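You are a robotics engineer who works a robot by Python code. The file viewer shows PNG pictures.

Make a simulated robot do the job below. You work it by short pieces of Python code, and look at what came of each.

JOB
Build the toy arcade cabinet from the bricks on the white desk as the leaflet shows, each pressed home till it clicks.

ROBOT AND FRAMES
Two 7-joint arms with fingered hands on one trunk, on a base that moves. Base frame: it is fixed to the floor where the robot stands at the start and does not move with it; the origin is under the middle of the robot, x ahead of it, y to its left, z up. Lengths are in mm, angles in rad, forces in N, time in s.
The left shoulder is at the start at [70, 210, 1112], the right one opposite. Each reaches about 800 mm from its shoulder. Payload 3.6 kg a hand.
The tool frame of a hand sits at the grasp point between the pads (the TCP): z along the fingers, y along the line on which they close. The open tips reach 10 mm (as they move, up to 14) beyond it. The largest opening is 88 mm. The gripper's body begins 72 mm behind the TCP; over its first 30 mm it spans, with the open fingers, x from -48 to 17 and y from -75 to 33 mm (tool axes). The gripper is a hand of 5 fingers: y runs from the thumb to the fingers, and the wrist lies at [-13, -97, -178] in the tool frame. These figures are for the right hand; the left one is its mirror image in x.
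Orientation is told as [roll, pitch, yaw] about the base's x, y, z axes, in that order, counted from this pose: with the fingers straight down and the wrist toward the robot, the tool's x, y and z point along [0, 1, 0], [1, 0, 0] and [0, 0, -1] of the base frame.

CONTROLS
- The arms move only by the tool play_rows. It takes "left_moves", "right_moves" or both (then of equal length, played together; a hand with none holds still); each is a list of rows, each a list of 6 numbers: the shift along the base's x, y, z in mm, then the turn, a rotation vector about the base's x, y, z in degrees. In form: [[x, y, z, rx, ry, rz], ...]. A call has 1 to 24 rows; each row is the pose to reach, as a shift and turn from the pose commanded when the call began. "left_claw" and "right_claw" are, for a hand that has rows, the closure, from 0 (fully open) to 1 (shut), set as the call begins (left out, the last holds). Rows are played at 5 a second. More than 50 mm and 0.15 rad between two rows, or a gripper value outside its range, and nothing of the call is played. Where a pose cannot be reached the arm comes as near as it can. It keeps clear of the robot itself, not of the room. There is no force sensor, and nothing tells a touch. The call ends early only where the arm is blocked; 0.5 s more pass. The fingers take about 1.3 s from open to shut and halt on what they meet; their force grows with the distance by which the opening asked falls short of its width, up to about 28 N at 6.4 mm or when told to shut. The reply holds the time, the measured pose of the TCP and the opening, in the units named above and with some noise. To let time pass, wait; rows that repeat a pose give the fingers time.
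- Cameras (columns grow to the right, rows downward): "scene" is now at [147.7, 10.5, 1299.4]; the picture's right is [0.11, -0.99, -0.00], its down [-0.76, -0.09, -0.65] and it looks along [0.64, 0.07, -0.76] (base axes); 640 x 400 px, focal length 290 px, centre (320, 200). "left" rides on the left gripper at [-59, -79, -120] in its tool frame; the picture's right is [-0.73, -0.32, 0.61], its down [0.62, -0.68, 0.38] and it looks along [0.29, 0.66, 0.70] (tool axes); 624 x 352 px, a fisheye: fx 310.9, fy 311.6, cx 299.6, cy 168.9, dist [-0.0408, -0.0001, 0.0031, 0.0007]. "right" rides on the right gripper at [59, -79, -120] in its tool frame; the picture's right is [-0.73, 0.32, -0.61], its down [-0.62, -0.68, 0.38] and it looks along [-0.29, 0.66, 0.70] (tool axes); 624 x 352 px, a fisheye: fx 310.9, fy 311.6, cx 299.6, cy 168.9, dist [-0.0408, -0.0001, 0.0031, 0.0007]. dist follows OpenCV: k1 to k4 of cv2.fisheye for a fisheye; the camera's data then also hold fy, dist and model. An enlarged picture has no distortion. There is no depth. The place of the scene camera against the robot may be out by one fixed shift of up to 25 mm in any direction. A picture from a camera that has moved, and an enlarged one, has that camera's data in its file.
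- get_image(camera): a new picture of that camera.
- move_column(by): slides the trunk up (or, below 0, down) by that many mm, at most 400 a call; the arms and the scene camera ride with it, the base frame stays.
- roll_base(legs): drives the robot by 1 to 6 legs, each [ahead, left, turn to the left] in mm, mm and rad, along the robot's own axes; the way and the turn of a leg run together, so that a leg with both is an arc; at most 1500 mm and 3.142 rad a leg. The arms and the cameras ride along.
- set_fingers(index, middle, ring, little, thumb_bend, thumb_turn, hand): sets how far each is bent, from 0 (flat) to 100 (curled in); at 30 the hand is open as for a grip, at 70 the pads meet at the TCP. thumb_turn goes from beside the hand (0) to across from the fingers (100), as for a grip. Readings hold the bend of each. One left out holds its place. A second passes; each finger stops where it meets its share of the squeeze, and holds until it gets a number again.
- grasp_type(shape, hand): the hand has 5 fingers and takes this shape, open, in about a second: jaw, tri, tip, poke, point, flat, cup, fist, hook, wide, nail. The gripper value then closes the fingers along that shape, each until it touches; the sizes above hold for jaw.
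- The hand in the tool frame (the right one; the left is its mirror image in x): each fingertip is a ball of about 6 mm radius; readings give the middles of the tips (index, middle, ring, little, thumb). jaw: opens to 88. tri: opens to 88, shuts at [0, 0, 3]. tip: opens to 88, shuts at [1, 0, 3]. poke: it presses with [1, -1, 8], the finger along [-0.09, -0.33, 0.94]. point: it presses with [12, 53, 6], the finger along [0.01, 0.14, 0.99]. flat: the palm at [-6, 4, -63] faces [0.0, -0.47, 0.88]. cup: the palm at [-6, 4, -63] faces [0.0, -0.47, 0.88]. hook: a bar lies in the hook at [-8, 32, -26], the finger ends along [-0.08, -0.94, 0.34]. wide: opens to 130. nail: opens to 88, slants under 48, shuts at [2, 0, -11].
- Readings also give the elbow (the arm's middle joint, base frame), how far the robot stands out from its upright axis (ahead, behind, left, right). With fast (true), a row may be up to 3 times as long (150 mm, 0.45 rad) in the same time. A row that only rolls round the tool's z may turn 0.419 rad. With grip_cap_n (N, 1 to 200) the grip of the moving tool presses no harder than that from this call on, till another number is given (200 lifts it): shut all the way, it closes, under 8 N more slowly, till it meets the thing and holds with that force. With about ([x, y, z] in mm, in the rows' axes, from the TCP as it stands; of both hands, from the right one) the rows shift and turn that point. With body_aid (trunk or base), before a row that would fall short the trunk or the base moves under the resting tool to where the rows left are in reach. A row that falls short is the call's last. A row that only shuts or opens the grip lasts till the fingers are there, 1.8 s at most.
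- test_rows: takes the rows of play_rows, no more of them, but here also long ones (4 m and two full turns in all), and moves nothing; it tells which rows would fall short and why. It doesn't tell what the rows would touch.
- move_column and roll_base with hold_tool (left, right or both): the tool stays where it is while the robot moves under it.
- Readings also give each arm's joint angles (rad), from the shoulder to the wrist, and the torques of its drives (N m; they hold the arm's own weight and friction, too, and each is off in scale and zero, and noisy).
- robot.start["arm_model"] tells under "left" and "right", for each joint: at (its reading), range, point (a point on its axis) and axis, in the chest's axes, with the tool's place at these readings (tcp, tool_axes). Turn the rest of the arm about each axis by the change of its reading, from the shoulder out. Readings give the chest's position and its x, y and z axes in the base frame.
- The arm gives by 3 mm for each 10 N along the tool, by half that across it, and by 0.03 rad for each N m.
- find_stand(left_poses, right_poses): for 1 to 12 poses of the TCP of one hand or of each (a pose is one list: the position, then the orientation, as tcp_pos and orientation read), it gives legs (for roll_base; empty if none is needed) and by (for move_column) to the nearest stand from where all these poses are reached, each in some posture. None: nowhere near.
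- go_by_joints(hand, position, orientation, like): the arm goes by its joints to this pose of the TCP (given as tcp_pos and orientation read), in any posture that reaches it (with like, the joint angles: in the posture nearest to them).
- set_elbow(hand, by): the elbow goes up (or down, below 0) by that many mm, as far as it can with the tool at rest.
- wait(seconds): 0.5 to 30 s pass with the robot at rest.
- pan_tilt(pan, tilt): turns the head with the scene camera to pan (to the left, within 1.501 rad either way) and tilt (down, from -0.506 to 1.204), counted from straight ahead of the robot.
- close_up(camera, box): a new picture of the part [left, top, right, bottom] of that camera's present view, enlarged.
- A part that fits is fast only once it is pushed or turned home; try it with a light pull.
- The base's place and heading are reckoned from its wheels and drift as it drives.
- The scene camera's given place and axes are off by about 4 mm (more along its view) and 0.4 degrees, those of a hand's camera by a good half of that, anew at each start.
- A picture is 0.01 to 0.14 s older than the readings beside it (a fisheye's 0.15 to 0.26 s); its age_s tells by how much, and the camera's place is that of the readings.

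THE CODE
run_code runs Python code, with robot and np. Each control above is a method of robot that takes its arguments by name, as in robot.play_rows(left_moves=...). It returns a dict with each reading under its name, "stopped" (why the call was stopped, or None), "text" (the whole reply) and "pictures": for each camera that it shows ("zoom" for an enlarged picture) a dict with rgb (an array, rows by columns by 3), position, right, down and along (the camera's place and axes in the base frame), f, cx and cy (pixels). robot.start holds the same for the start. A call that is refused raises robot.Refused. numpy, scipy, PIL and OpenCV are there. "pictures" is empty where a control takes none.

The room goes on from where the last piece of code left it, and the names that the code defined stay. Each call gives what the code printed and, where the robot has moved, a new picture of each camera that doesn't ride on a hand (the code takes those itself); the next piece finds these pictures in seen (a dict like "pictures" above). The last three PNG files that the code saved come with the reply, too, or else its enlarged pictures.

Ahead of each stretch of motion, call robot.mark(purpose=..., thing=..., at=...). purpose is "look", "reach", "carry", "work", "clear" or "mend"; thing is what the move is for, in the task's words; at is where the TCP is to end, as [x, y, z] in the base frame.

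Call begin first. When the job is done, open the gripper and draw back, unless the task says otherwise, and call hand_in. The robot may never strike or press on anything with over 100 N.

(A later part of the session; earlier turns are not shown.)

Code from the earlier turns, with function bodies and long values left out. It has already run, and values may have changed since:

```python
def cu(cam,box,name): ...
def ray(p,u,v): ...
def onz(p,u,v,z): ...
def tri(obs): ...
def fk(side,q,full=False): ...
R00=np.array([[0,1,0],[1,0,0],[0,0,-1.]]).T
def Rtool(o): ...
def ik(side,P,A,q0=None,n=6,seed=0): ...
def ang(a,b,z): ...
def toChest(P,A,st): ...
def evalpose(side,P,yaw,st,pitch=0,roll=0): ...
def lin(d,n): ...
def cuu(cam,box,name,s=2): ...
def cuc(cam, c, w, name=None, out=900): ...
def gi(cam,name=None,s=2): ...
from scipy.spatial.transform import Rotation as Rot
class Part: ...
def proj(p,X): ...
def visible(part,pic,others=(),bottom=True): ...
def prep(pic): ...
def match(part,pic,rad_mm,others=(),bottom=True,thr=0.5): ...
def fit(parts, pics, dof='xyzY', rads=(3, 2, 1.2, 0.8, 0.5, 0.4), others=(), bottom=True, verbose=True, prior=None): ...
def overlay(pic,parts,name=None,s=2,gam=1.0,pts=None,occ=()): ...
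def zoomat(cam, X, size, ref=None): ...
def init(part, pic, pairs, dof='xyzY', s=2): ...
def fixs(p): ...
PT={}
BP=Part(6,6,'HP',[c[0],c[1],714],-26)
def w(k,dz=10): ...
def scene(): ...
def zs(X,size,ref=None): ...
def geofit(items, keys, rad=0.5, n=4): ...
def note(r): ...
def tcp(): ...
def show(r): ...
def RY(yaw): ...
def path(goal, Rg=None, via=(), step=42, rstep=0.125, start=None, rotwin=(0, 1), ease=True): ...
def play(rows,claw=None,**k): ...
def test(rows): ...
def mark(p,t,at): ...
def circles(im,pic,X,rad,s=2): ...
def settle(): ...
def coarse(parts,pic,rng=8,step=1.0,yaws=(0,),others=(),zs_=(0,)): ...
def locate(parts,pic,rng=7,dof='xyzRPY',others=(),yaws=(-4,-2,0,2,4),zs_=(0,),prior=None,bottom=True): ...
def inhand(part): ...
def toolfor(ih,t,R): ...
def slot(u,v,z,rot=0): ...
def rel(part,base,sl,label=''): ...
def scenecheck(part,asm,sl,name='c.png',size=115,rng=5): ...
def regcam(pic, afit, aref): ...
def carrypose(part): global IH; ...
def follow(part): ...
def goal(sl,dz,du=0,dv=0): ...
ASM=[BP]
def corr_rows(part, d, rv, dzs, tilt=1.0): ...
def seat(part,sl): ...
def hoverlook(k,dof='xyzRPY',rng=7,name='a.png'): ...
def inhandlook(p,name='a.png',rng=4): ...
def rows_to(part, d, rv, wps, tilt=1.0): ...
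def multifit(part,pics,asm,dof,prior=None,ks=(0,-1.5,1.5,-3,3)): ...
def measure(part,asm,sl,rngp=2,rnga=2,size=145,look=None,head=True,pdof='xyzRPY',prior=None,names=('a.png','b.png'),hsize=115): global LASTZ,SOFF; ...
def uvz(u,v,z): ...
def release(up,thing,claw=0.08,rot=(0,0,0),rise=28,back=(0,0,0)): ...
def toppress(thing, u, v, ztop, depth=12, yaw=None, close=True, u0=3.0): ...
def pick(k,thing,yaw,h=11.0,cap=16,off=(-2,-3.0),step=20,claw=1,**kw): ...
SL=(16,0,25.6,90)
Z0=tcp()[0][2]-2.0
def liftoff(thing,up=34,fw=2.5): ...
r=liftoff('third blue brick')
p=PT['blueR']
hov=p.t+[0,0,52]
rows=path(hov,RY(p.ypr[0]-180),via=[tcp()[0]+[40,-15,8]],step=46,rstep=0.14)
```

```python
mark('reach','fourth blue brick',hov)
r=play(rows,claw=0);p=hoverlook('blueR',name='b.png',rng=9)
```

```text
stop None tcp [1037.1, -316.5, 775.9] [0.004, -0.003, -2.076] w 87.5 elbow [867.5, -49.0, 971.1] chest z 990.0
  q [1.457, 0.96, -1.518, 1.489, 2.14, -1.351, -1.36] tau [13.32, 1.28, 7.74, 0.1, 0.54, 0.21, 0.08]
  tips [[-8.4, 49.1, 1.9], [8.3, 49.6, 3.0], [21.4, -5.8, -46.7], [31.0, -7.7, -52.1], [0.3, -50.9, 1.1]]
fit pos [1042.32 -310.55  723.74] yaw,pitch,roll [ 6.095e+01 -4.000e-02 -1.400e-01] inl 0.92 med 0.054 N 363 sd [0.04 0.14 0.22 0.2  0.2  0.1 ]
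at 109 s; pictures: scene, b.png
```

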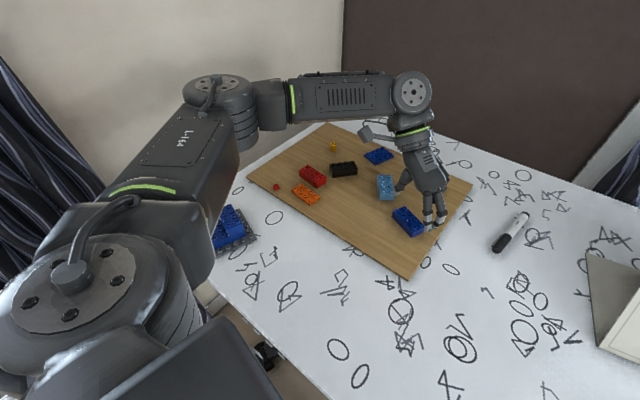

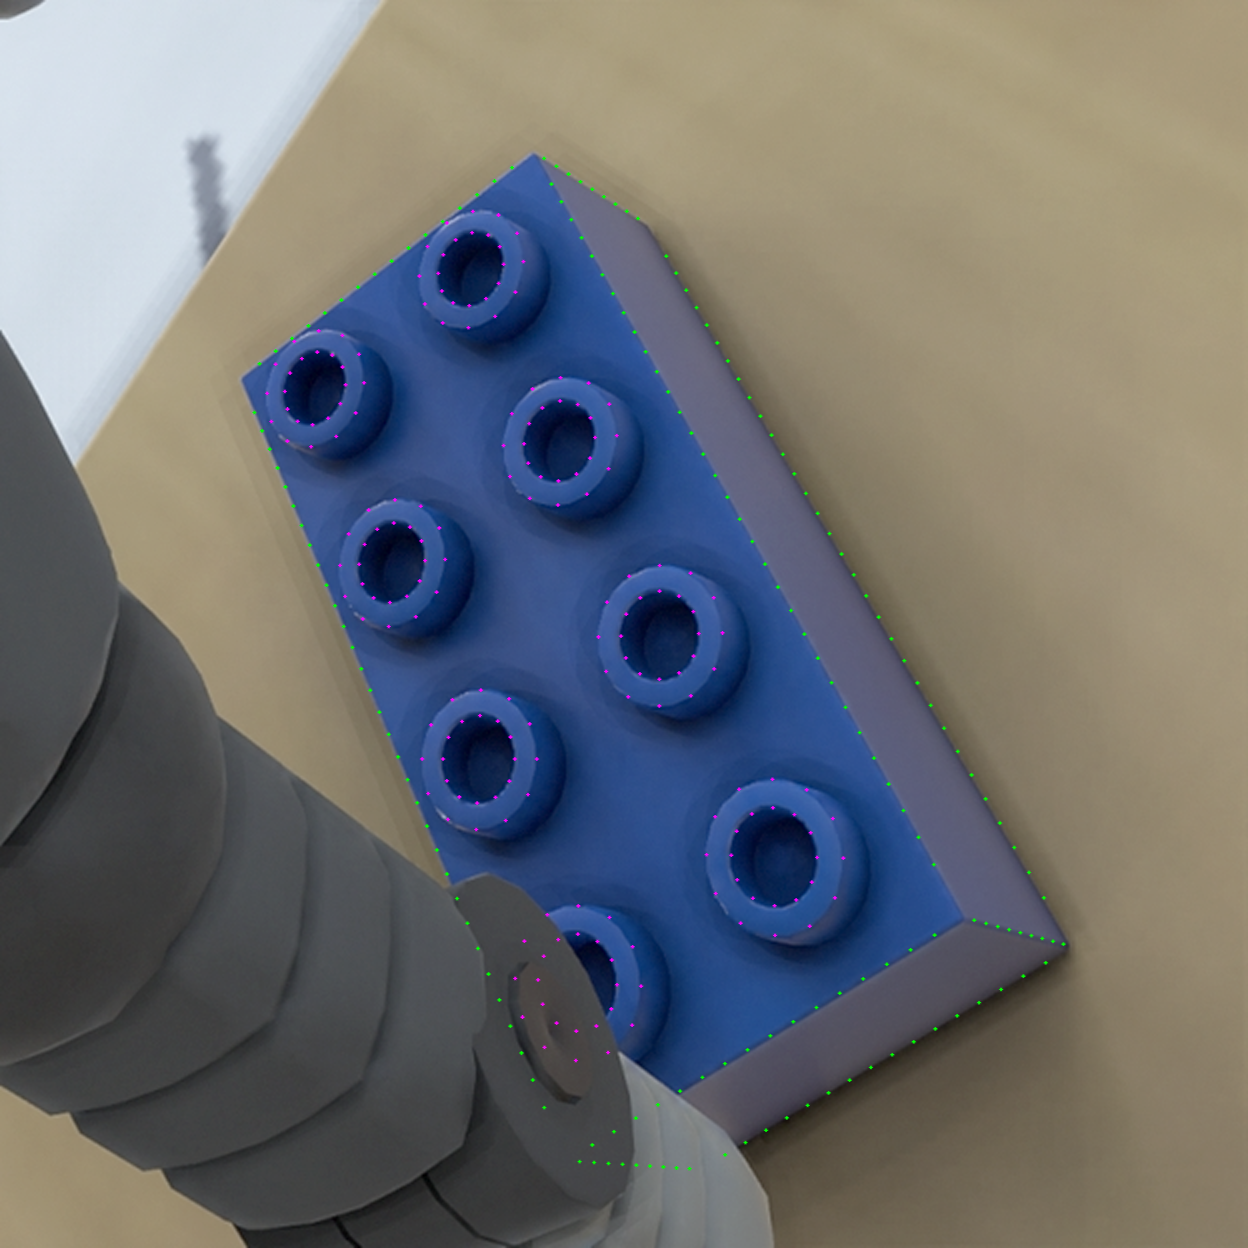

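```python
r=pick('blueR','fourth blue brick',p.ypr[0]-180,h=10,cap=16,off=(-1.5,-3))
SL=(-16,0,25.6,90)
g,Ag=goal(SL,29,du=-2);P0=tcp()[0];print(g,Rot.from_matrix(Ag@R00.T).as_euler('xyz',degrees=True))
rows=path(g,Ag,via=[P0+[-2,2,24],P0+[-40,45,50]],step=46,rotwin=(0.15,0.8));print(len(rows));test(rows)
```

```text
every row is in reach
left fingertips at the last pose, as now bent (base frame): [[1012.0, -354.0, 732.0], [1026.0, -362.0, 731.0], [1064.0, -320.0, 781.0], [1073.0, -324.0, 786.0], [1067.0, -272.0, 733.0]]
stop None tcp [1041.7, -315.1, 733.0] [-0.006, 0.001, -2.077] w 87.5 elbow [877.0, -56.8, 958.6] chest z 989.9
  q [1.447, 0.929, -1.628, 1.428, 2.168, -1.276, -1.449] tau [13.84, 1.44, 7.55, -0.23, 0.48, 0.19, 0.08]
  tips [[-8.4, 49.1, 1.9], [8.3, 49.6, 3.0], [21.4, -5.8, -46.7], [31.0, -7.7, -52.1], [0.3, -50.9, 1.1]]
stop None tcp [1041.5, -315.0, 733.1] [-0.006, 0.001, -2.077] w 58.6 elbow [877.0, -56.8, 958.6] chest z 989.9
  q [1.447, 0.929, -1.628, 1.428, 2.168, -1.276, -1.449] tau [14.19, 1.07, 7.45, -0.64, 0.52, 0.18, 0.03]
  tips [[-6.6, 34.7, 2.9], [7.9, 35.7, 3.9], [20.9, -6.3, -48.8], [29.9, -6.7, -54.1], [0.8, -34.8, 2.7]]
stop None tcp [1041.5, -315.0, 733.1] [-0.006, 0.001, -2.077] w 57.6 elbow [877.0, -56.8, 958.6] chest z 989.9
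  q [1.447, 0.929, -1.628, 1.428, 2.168, -1.274, -1.449] tau [13.4, 1.1, 7.46, -0.36, 0.51, 0.13, 0.05]
  tips [[-6.6, 34.7, 2.9], [7.9, 35.7, 3.9], [20.5, -4.5, -51.9], [30.3, -6.5, -56.9], [-0.1, -35.6, 2.9]]
fit pos [1043.2  -311.03  723.  ] yaw,pitch,roll [60.73 -0.18  0.13] inl 0.79 med 0.051 N 357 sd [0.04 0.22 0.25 0.21 0.22 0.11]
in tool [-0.4 -4.3 10.1]
[808.12611346  -8.40322279 779.46796691] [ 3.39170100e-02  7.04924395e-02 -1.15213669e+02]
11
every row is in reach
left fingertips at the last pose, as now bent (base frame): [[788.0, -37.0, 777.0], [802.0, -44.0, 777.0], [830.0, -12.0, 832.0], [839.0, -16.0, 838.0], [825.0, 24.0, 778.0]]
at 112 s; pictures: scene, a.png
```

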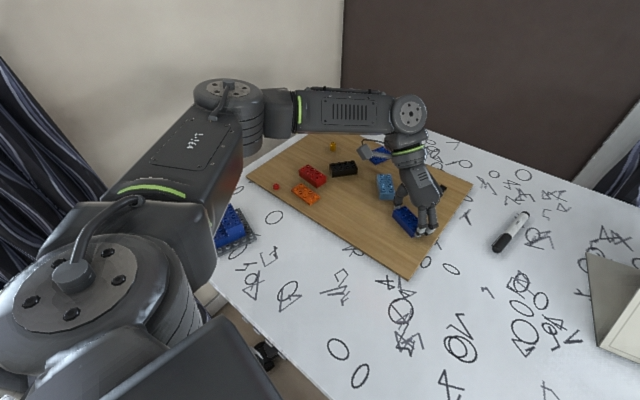

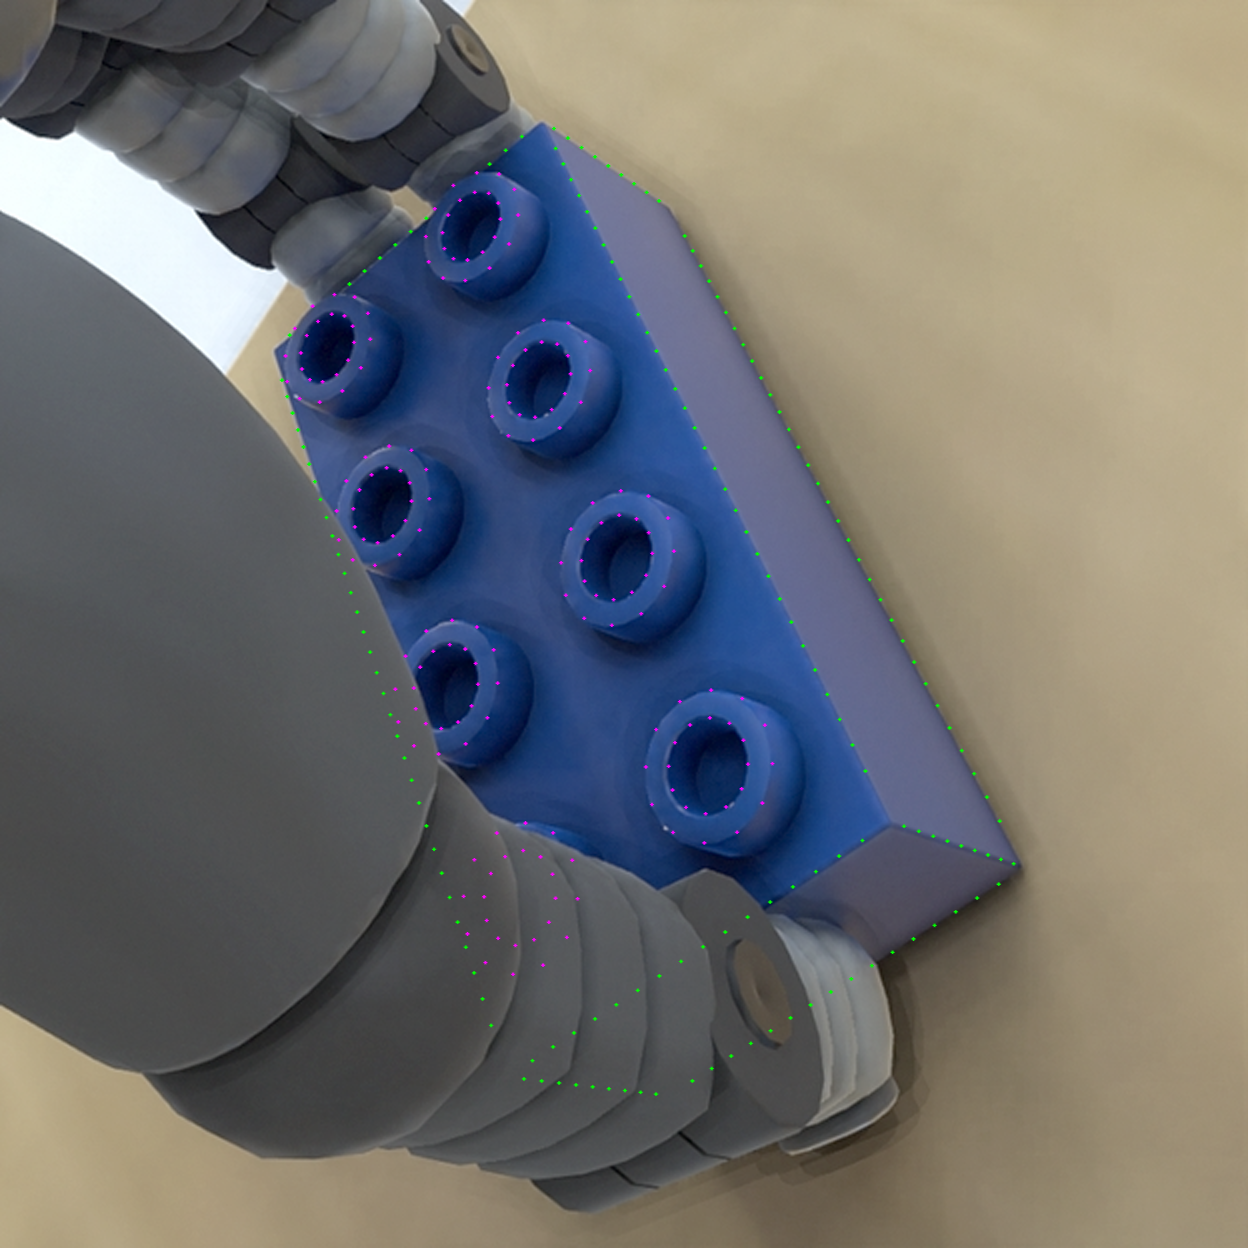

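```python
rows=path(g,Ag,via=[P0+[-2,2,24],P0+[-40,45,52],g+[30,-38,9]],step=46,rotwin=(0.15,0.8))
if test(rows):
    mark('carry','fourth blue brick',g);r=play(rows);r=settle();follow(p)
    d,rv=measure(p,ASM,SL,rngp=3,rnga=7,look=BP.t+uvz(-10,0,40),size=150)
```

```text
every row is in reach
left fingertips at the last pose, as now bent (base frame): [[788.0, -37.0, 777.0], [802.0, -44.0, 777.0], [830.0, -12.0, 832.0], [839.0, -16.0, 838.0], [825.0, 24.0, 778.0]]
stop None tcp [809.2, -7.1, 779.4] [0.007, -0.001, -2.012] w 57.7 elbow [598.1, 73.4, 1092.8] chest z 991.4
  q [0.794, 2.126, -1.292, 1.95, 2.428, -1.354, -2.147] tau [0.91, 7.32, 6.34, -1.7, 0.44, -0.21, 0.0]
  tips [[-6.6, 34.7, 2.9], [7.9, 35.7, 3.9], [21.0, -4.5, -55.5], [29.6, -5.1, -59.5], [-0.1, -35.6, 2.9]]
fit pos [827.93  -8.39 715.82] yaw,pitch,roll [-25.32  -0.19  -0.18] inl 0.74 med 0.076 N 976 sd [0.03 0.04 0.1  0.08 0.08 0.04]
head inl 0.84 [-1.1 -6.3 -3.2]
joint pos [810.23  -3.83 770.9 ] yaw,pitch,roll [ 6.432e+01 -7.000e-02 -3.000e-02] inl 0.57 med 0.084
=> off u,v,z [-1.77 -3.61 29.53] rot about u,v,z [ 0.25  0.15 -0.36]
at 116 s; pictures: scene, b.png, a.png
```

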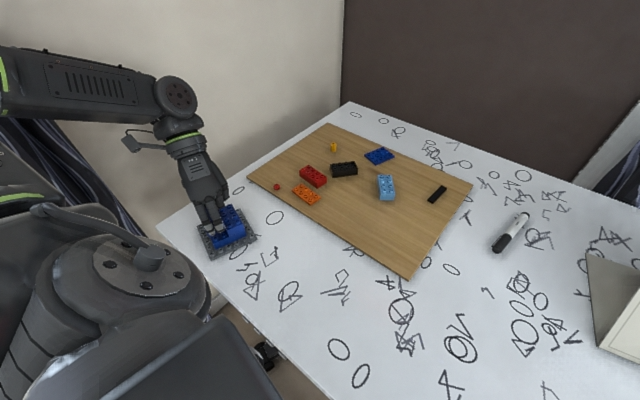

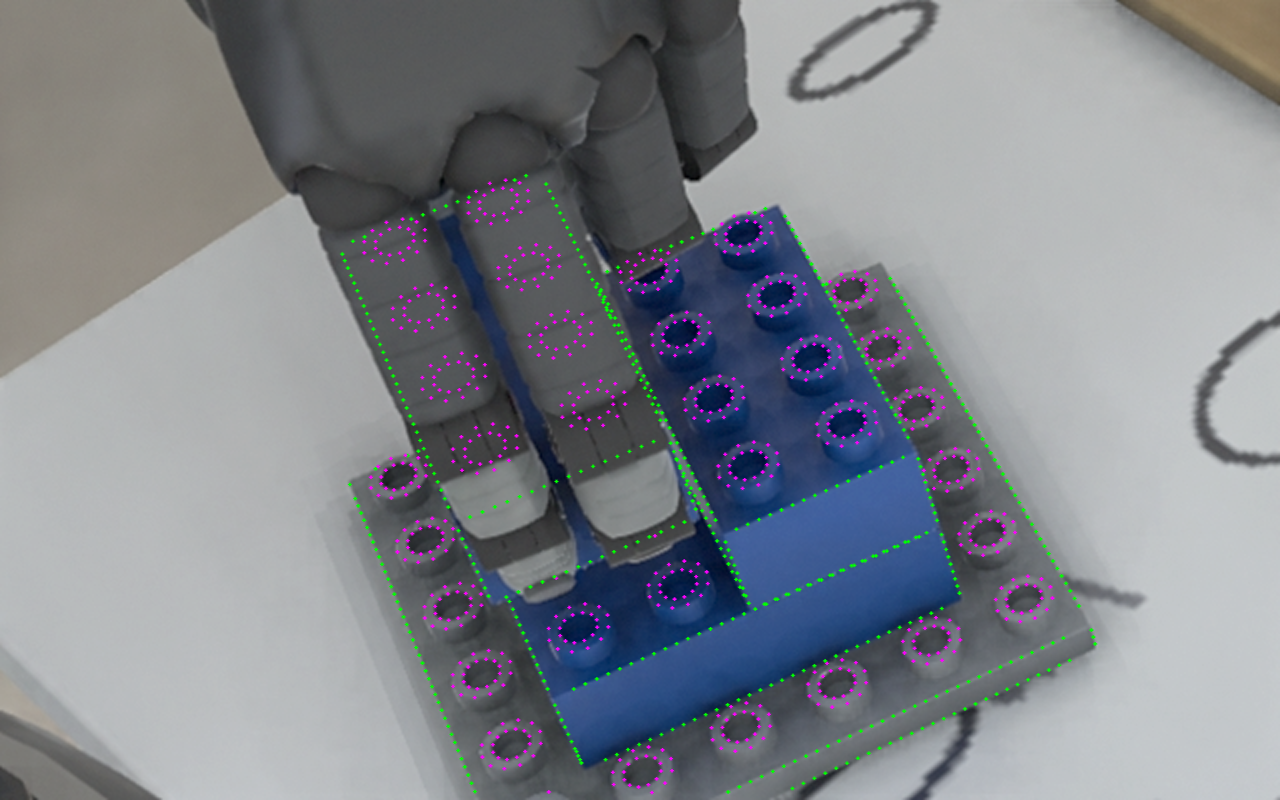

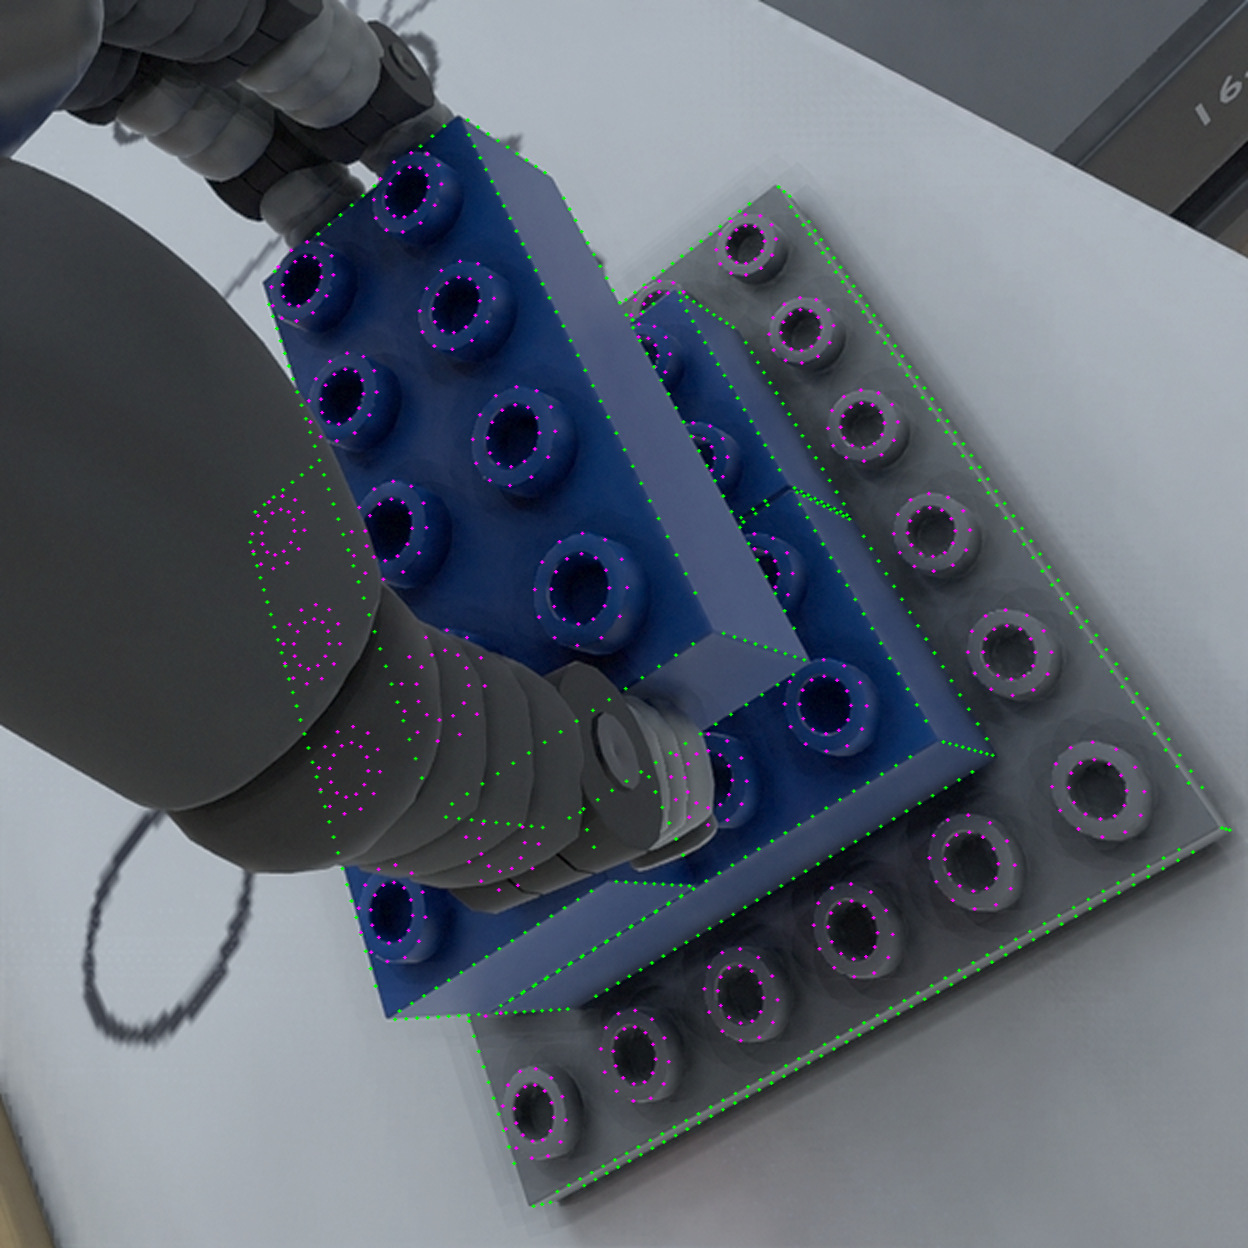

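```python
carrypose(p);rows=rows_to(p,d,rv,[(-1.8,-1,25),(-1.7,0,17),(-1.0,0,10),(-0.3,0,6.0)])
mark('carry','fourth blue brick',tcp()[0]+rows[-1][:3]);r=play(rows);r=settle();follow(p)
d,rv=measure(p,ASM,SL,rngp=3,rnga=2,look=BP.t+uvz(-10,0,30),size=150,head=False)
```

```text
stop None tcp [811.0, -6.2, 756.4] [0.009, -0.003, -2.004] w 58.3 elbow [618.5, 73.7, 1094.0] chest z 991.3
  q [0.709, 2.093, -1.304, 1.925, 2.449, -1.276, -2.203] tau [1.31, 8.73, 5.75, -1.1, 0.39, -0.12, 0.02]
  tips [[-7.6, 34.9, 3.0], [7.9, 35.7, 3.9], [20.8, -3.9, -55.2], [31.1, -3.3, -58.8], [-1.2, -36.3, 3.3]]
fit pos [828.73  -8.02 714.35] yaw,pitch,roll [-25.38  -0.11  -0.2 ] inl 0.63 med 0.080 N 941 sd [0.04 0.04 0.1  0.1  0.08 0.04]
joint pos [812.68  -1.8  746.48] yaw,pitch,roll [65.7   0.11 -1.26] inl 0.85 med 0.054
=> off u,v,z [-1.11 -1.37  6.56] rot about u,v,z [ 0.11 -1.15  1.08]
at 117 s; pictures: scene, a.png
```

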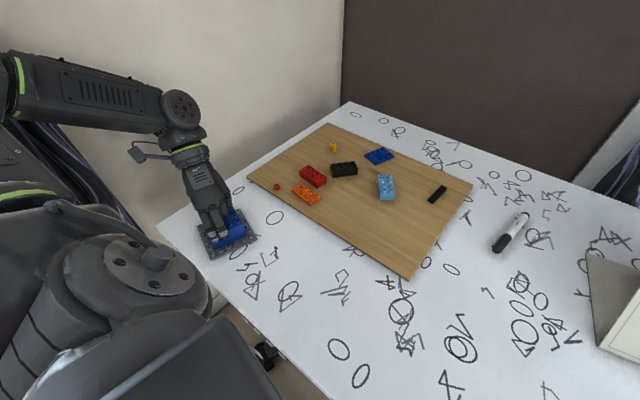

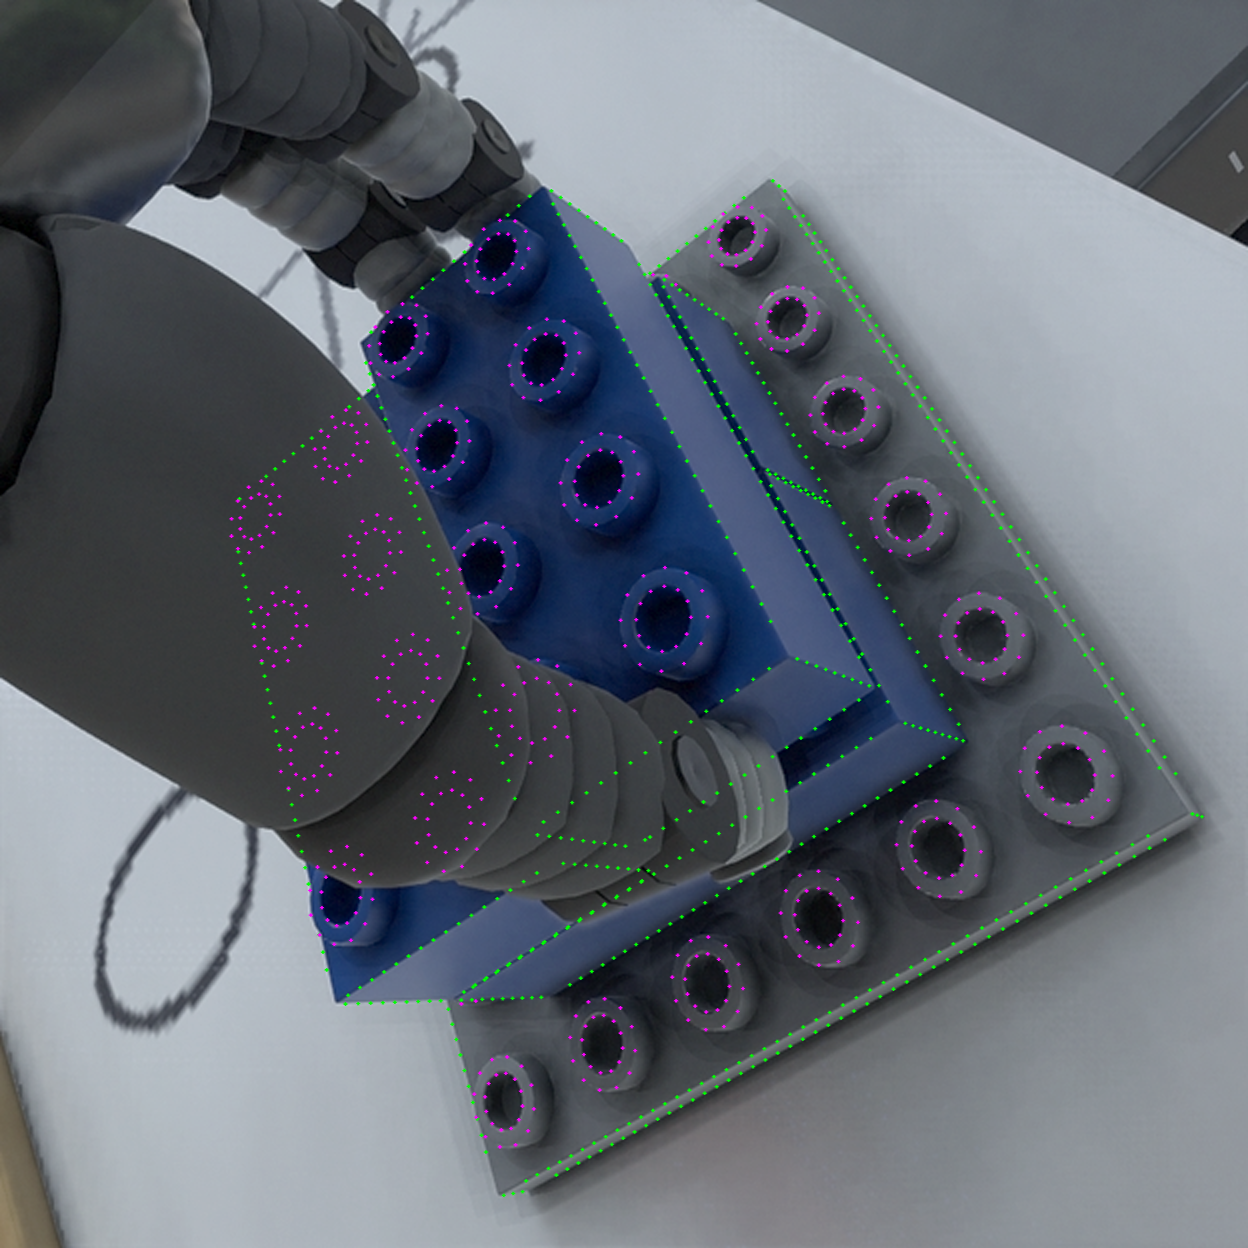

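```python
carrypose(p);rows=rows_to(p,d,rv,[(0,0,5.8),(0,0,4.4),(0,0,2.8),(0,0,1.4)])
mark('work','fourth blue brick',tcp()[0]+rows[-1][:3]);r=play(rows);r=settle();follow(p)
d,rv=measure(p,ASM,SL,rngp=3,rnga=2,look=BP.t+uvz(-10,0,30),size=150,head=False)
```

```text
stop None tcp [815.1, -5.5, 752.8] [-0.014, -0.002, -2.021] w 55.9 elbow [623.8, 71.6, 1089.6] chest z 991.4
  q [0.695, 2.068, -1.288, 1.909, 2.429, -1.292, -2.189] tau [1.32, 7.71, 5.82, -1.79, 0.24, 0.25, -0.05]
  tips [[-7.0, 35.1, 3.5], [7.9, 35.7, 3.9], [20.8, -3.9, -55.2], [31.1, -3.3, -58.8], [0.1, -35.8, 3.0]]
fit pos [827.18  -8.3  714.64] yaw,pitch,roll [-26.39  -0.17  -0.18] inl 0.65 med 0.076 N 930 sd [0.03 0.04 0.1  0.1  0.08 0.04]
joint pos [812.8   -0.85 743.88] yaw,pitch,roll [63.81 -0.31  0.17] inl 0.84 med 0.051
=> off u,v,z [-0.11  0.19  3.69] rot about u,v,z [0.49 0.33 0.2 ]
at 119 s; pictures: scene, a.png
```

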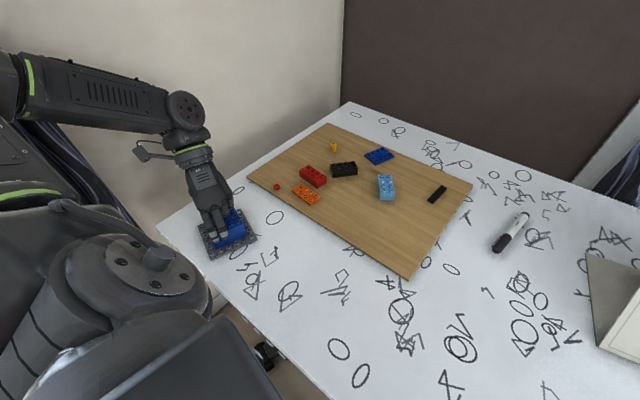

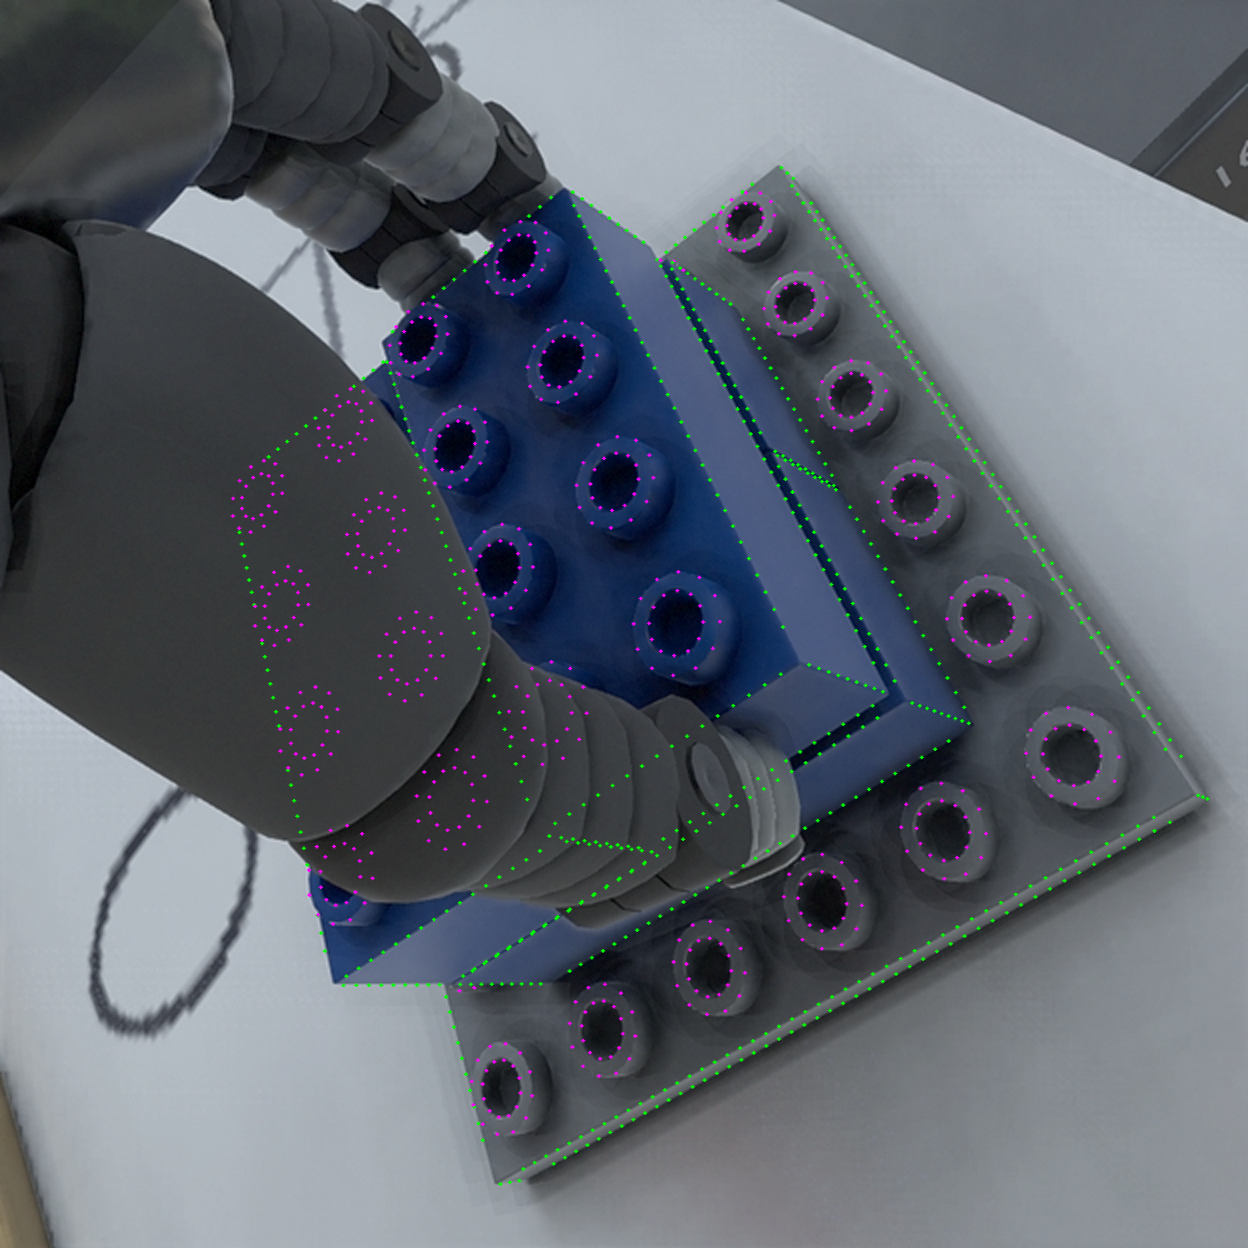

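```python
carrypose(p);mark('work','fourth blue brick',tcp()[0]+[0,0,-4.5]);Z0=tcp()[0][2]-1.6
r=play([[0,0,-z,0,0,0] for z in (1.5,5,9,12.5,15.5,17.5)],claw=1,grip_cap_n=28);r=settle();show(r);give=tcp()[0][2]-(Z0-17.5);print('give',give)
p.t,p.R=slot(SL[0],SL[1],SL[2]+0.5,SL[3])
d,rv=measure(p,ASM,SL,rngp=3,rnga=3,look=BP.t+uvz(-10,0,30),size=150,head=False)
```

```text
stop None tcp [813.6, -6.8, 742.8] [-0.01, 0.001, -2.022] w 48.9 elbow [627.4, 74.1, 1086.0] chest z 989.2
  q [0.693, 2.049, -1.314, 1.904, 2.419, -1.264, -2.201] tau [-0.78, 5.5, 2.48, -1.71, -0.5, 0.53, -0.12]
  tips [[-7.9, 32.4, 2.5], [7.3, 33.1, 2.2], [20.8, -3.9, -55.2], [31.1, -3.3, -58.8], [1.1, -37.4, 2.1]]
stop None tcp [812.9, -5.7, 740.1] [-0.01, 0.001, -2.022] w 48.8 elbow [626.6, 74.5, 1081.4] chest z 989.2
  q [0.693, 2.046, -1.318, 1.902, 2.419, -1.26, -2.203] tau [-0.59, 5.39, 2.36, -1.01, -0.69, 0.82, -0.16]
  tips [[-7.9, 32.4, 2.5], [7.3, 33.1, 2.2], [20.8, -3.9, -55.2], [31.1, -3.3, -58.8], [1.0, -35.7, 2.0]]
give 6.5
fit pos [827.02  -7.93 714.95] yaw,pitch,roll [-26.27  -0.04  -0.06] inl 0.60 med 0.072 N 919 sd [0.03 0.04 0.09 0.11 0.08 0.04]
joint pos [ 8.1250e+02 -1.3000e-01  7.4097e+02] yaw,pitch,roll [64.   -0.3   0.08] inl 0.74 med 0.056
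=> off u,v,z [-0.46  0.54  0.43] rot about u,v,z [0.36 0.12 0.27]
at 121 s; pictures: scene, a.png
```

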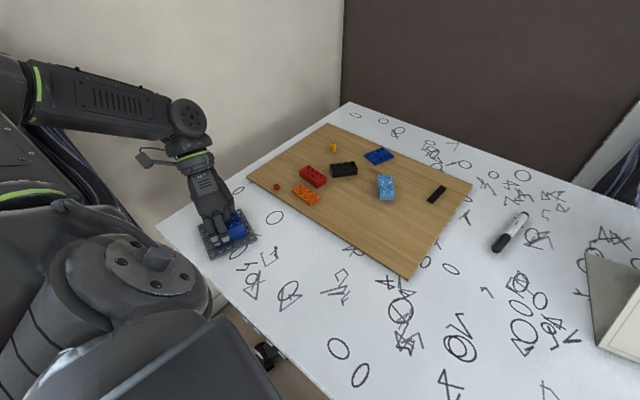

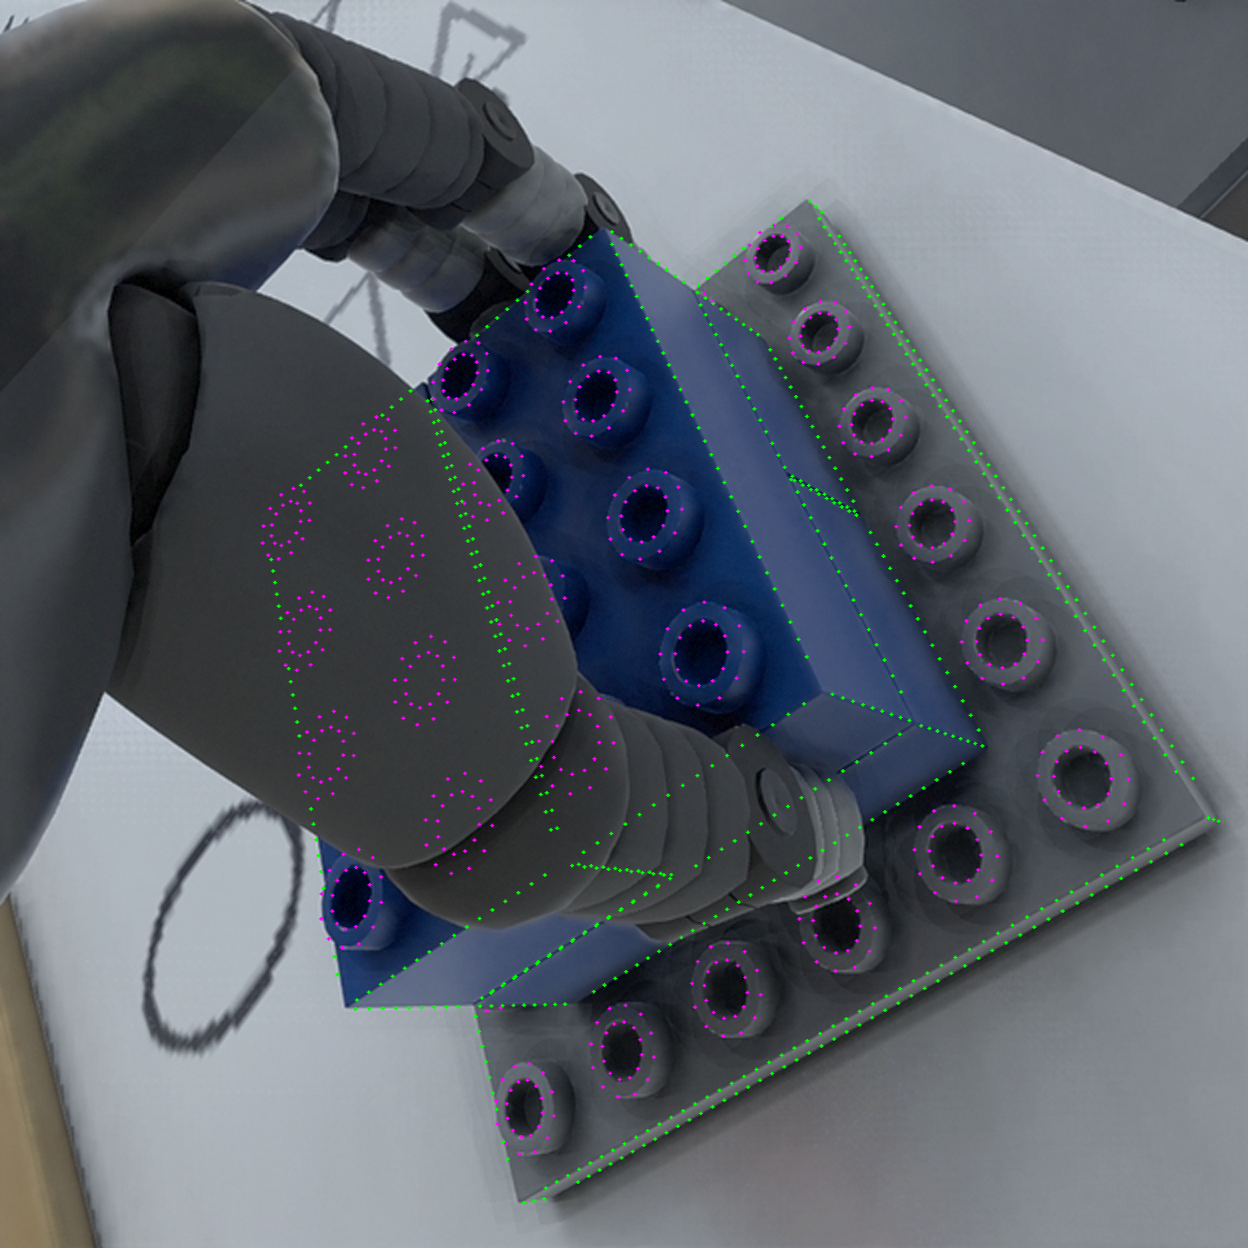

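```python
r=release(6.0,'fourth blue brick',claw=0.05,rise=40)
p.t,p.R=slot(SL[0],SL[1],SL[2]+0.1,SL[3])
d,rv=measure(p,ASM,SL,rngp=3,rnga=3,look=BP.t+uvz(-10,0,30),size=150)
```

```text
stop None tcp [812.9, -5.4, 741.7] [-0.011, -0.001, -2.022] w 48.8 elbow [627.6, 74.5, 1084.2] chest z 990.3
  q [0.693, 2.049, -1.314, 1.902, 2.421, -1.267, -2.201] tau [1.61, 8.59, 4.62, -2.13, -0.32, 0.33, -0.08]
  tips [[-7.9, 32.4, 2.5], [8.4, 33.8, 1.9], [20.8, -3.9, -55.2], [31.1, -3.3, -58.8], [1.0, -35.7, 2.0]]
stop None tcp [812.8, -5.1, 781.3] [-0.012, -0.001, -2.022] w 83.9 elbow [612.8, 68.3, 1103.2] chest z 990.4
  q [0.689, 2.121, -1.225, 1.925, 2.463, -1.347, -2.175] tau [1.81, 9.22, 6.08, -1.29, 0.53, -0.24, -0.01]
  tips [[-7.0, 47.9, 2.8], [8.1, 47.7, 2.2], [21.2, -5.7, -47.0], [29.8, -7.1, -51.8], [-0.1, -48.5, 1.9]]
fit pos [827.44  -7.3  716.39] yaw,pitch,roll [-26.43  -0.1   -0.09] inl 0.69 med 0.082 N 968 sd [0.03 0.04 0.09 0.11 0.08 0.04]
head inl 0.83 [ 0.2 -7.  -3.7]
joint pos [ 8.1309e+02 -3.0000e-02  7.4194e+02] yaw,pitch,roll [63.67 -0.07 -0.3 ] inl 0.68 med 0.070
=> off u,v,z [-0.05  0.08 -0.02] rot about u,v,z [ 0.16 -0.2   0.1 ]
at 125 s; pictures: scene, b.png, a.png
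```

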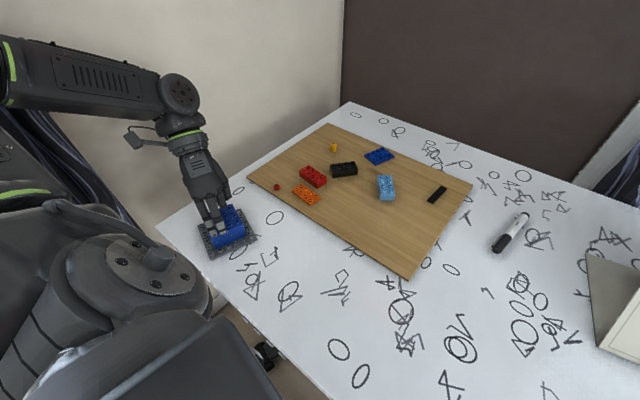

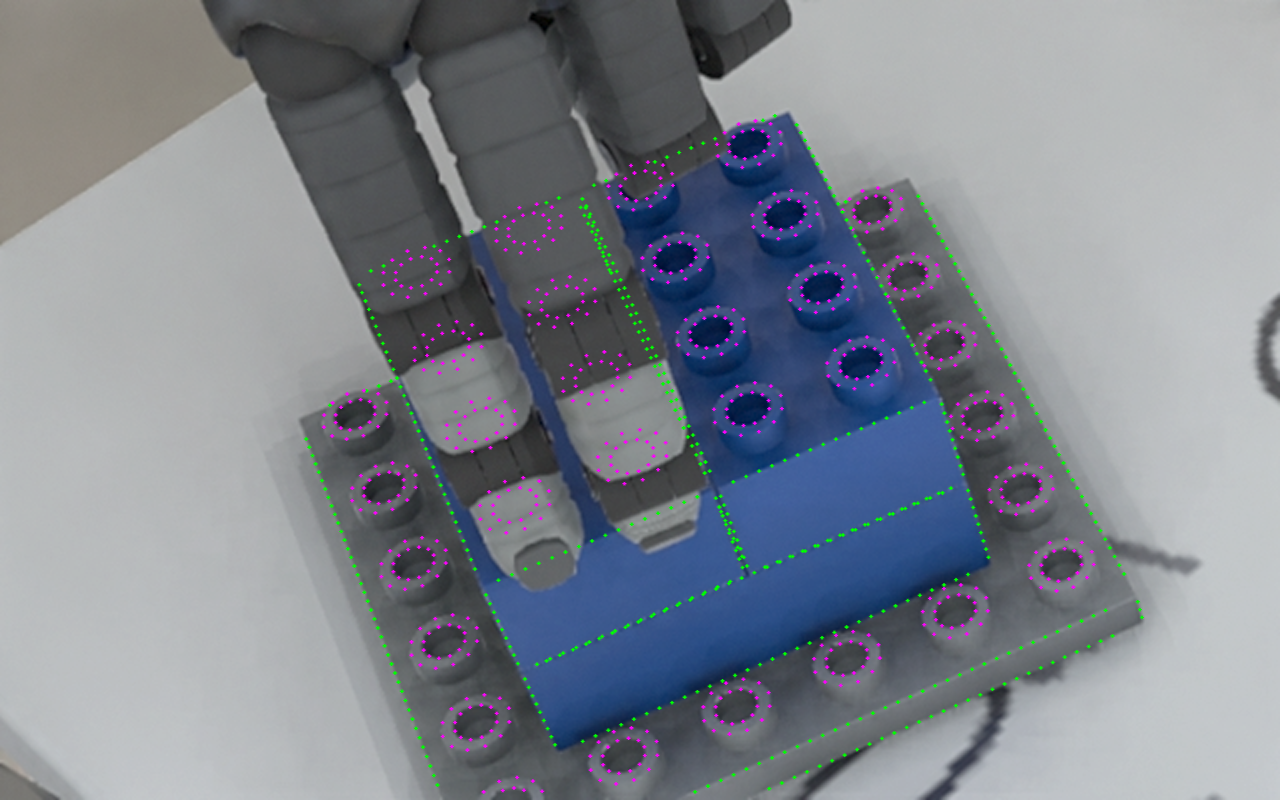

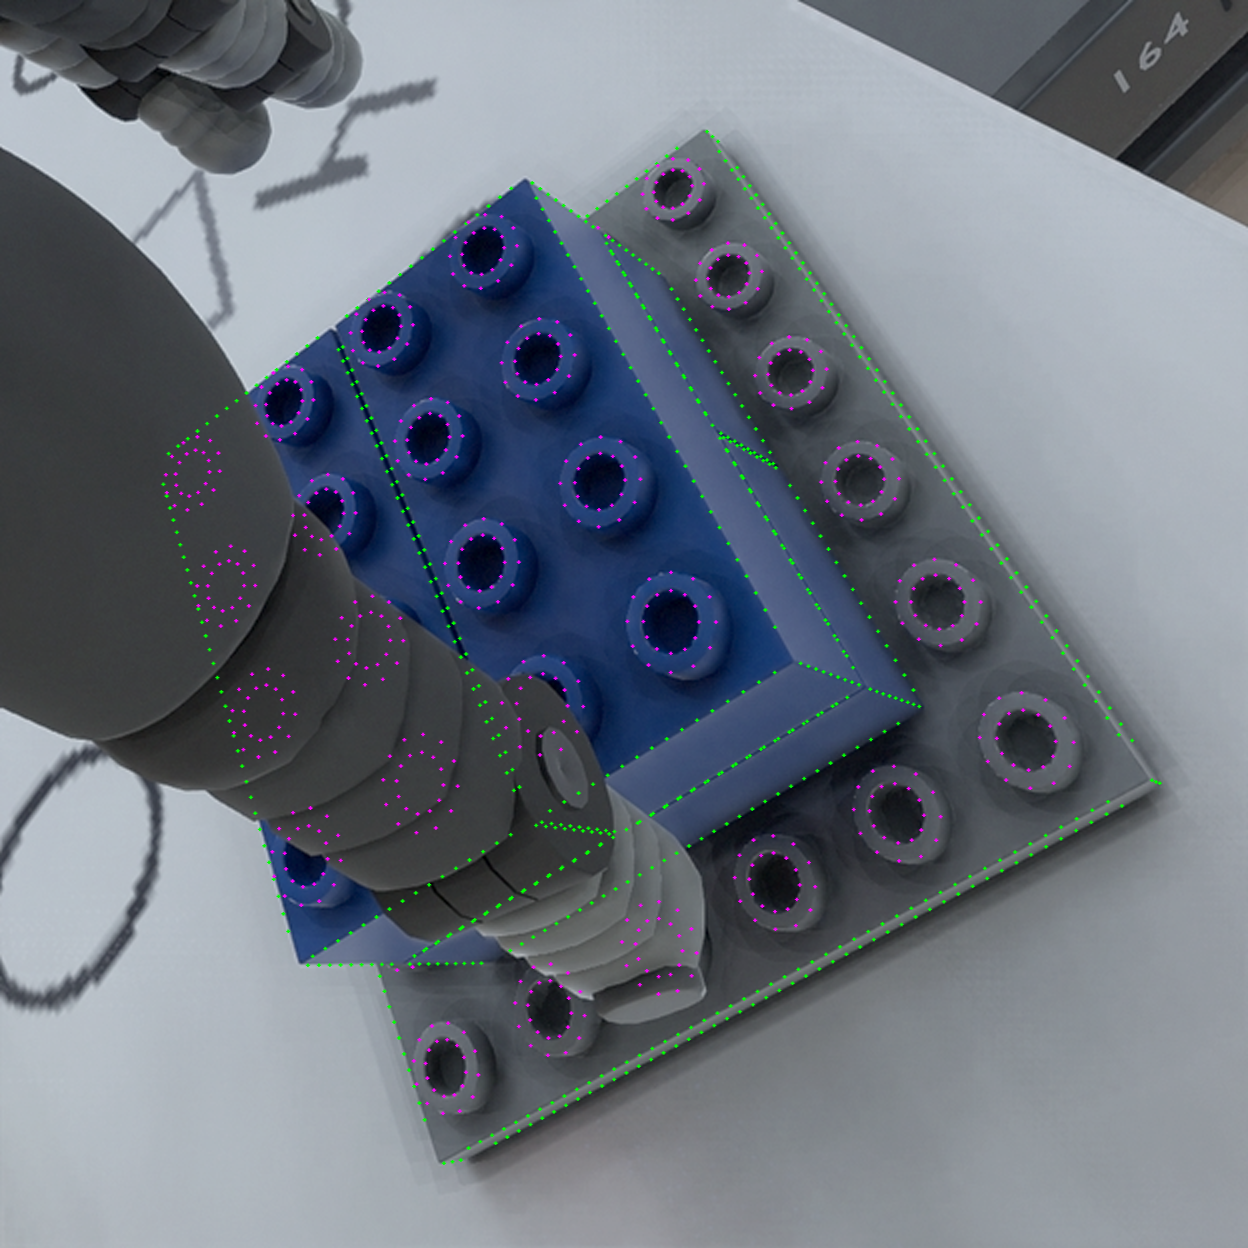

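```python
seat(p,SL)
p=PT['orange'];print(p)
hov=p.t+[0,3,48];rows=path(hov,RY(p.ypr[0]-180),via=[tcp()[0]+[50,-20,6]],step=46,rstep=0.14);print(len(rows))
if test(rows):
    mark('reach','orange plate',hov)
    r=play(rows,claw=0.13);r=settle();p=hoverlook('orange',name='b.png',rng=8)
    H=gi('left');overlay(H,[PT[k] for k in ('orange','red','redr','black')],'c.png')
```

```text
pos [994.64 -86.65 724.7 ] yaw,pitch,roll [77.49  0.    0.  ]
6
every row is in reach
left fingertips at the last pose, as now bent (base frame): [[978.0, -128.0, 769.0], [993.0, -132.0, 769.0], [1017.0, -82.0, 819.0], [1026.0, -83.0, 824.0], [1006.0, -37.0, 770.0]]
stop None tcp [996.7, -82.8, 771.8] [0.001, -0.007, -1.793] w 77.7 elbow [749.1, 54.6, 1036.4] chest z 990.8
  q [-0.508, 1.773, 0.182, 1.522, 2.454, -1.292, -1.737] tau [8.87, 9.79, 6.73, -1.43, 0.5, 0.07, -0.03]
  tips [[-7.3, 42.1, 4.4], [7.0, 43.9, 3.0], [21.5, -5.6, -46.2], [30.8, -6.8, -52.7], [-1.3, -45.2, 1.4]]
fit pos [998.69 -86.95 724.68] yaw,pitch,roll [77.48 -0.3  -0.16] inl 0.96 med 0.042 N 345 sd [0.09 0.19 0.32 0.27 0.3  0.12]
at 127 s; pictures: scene, b.png, c.png
```

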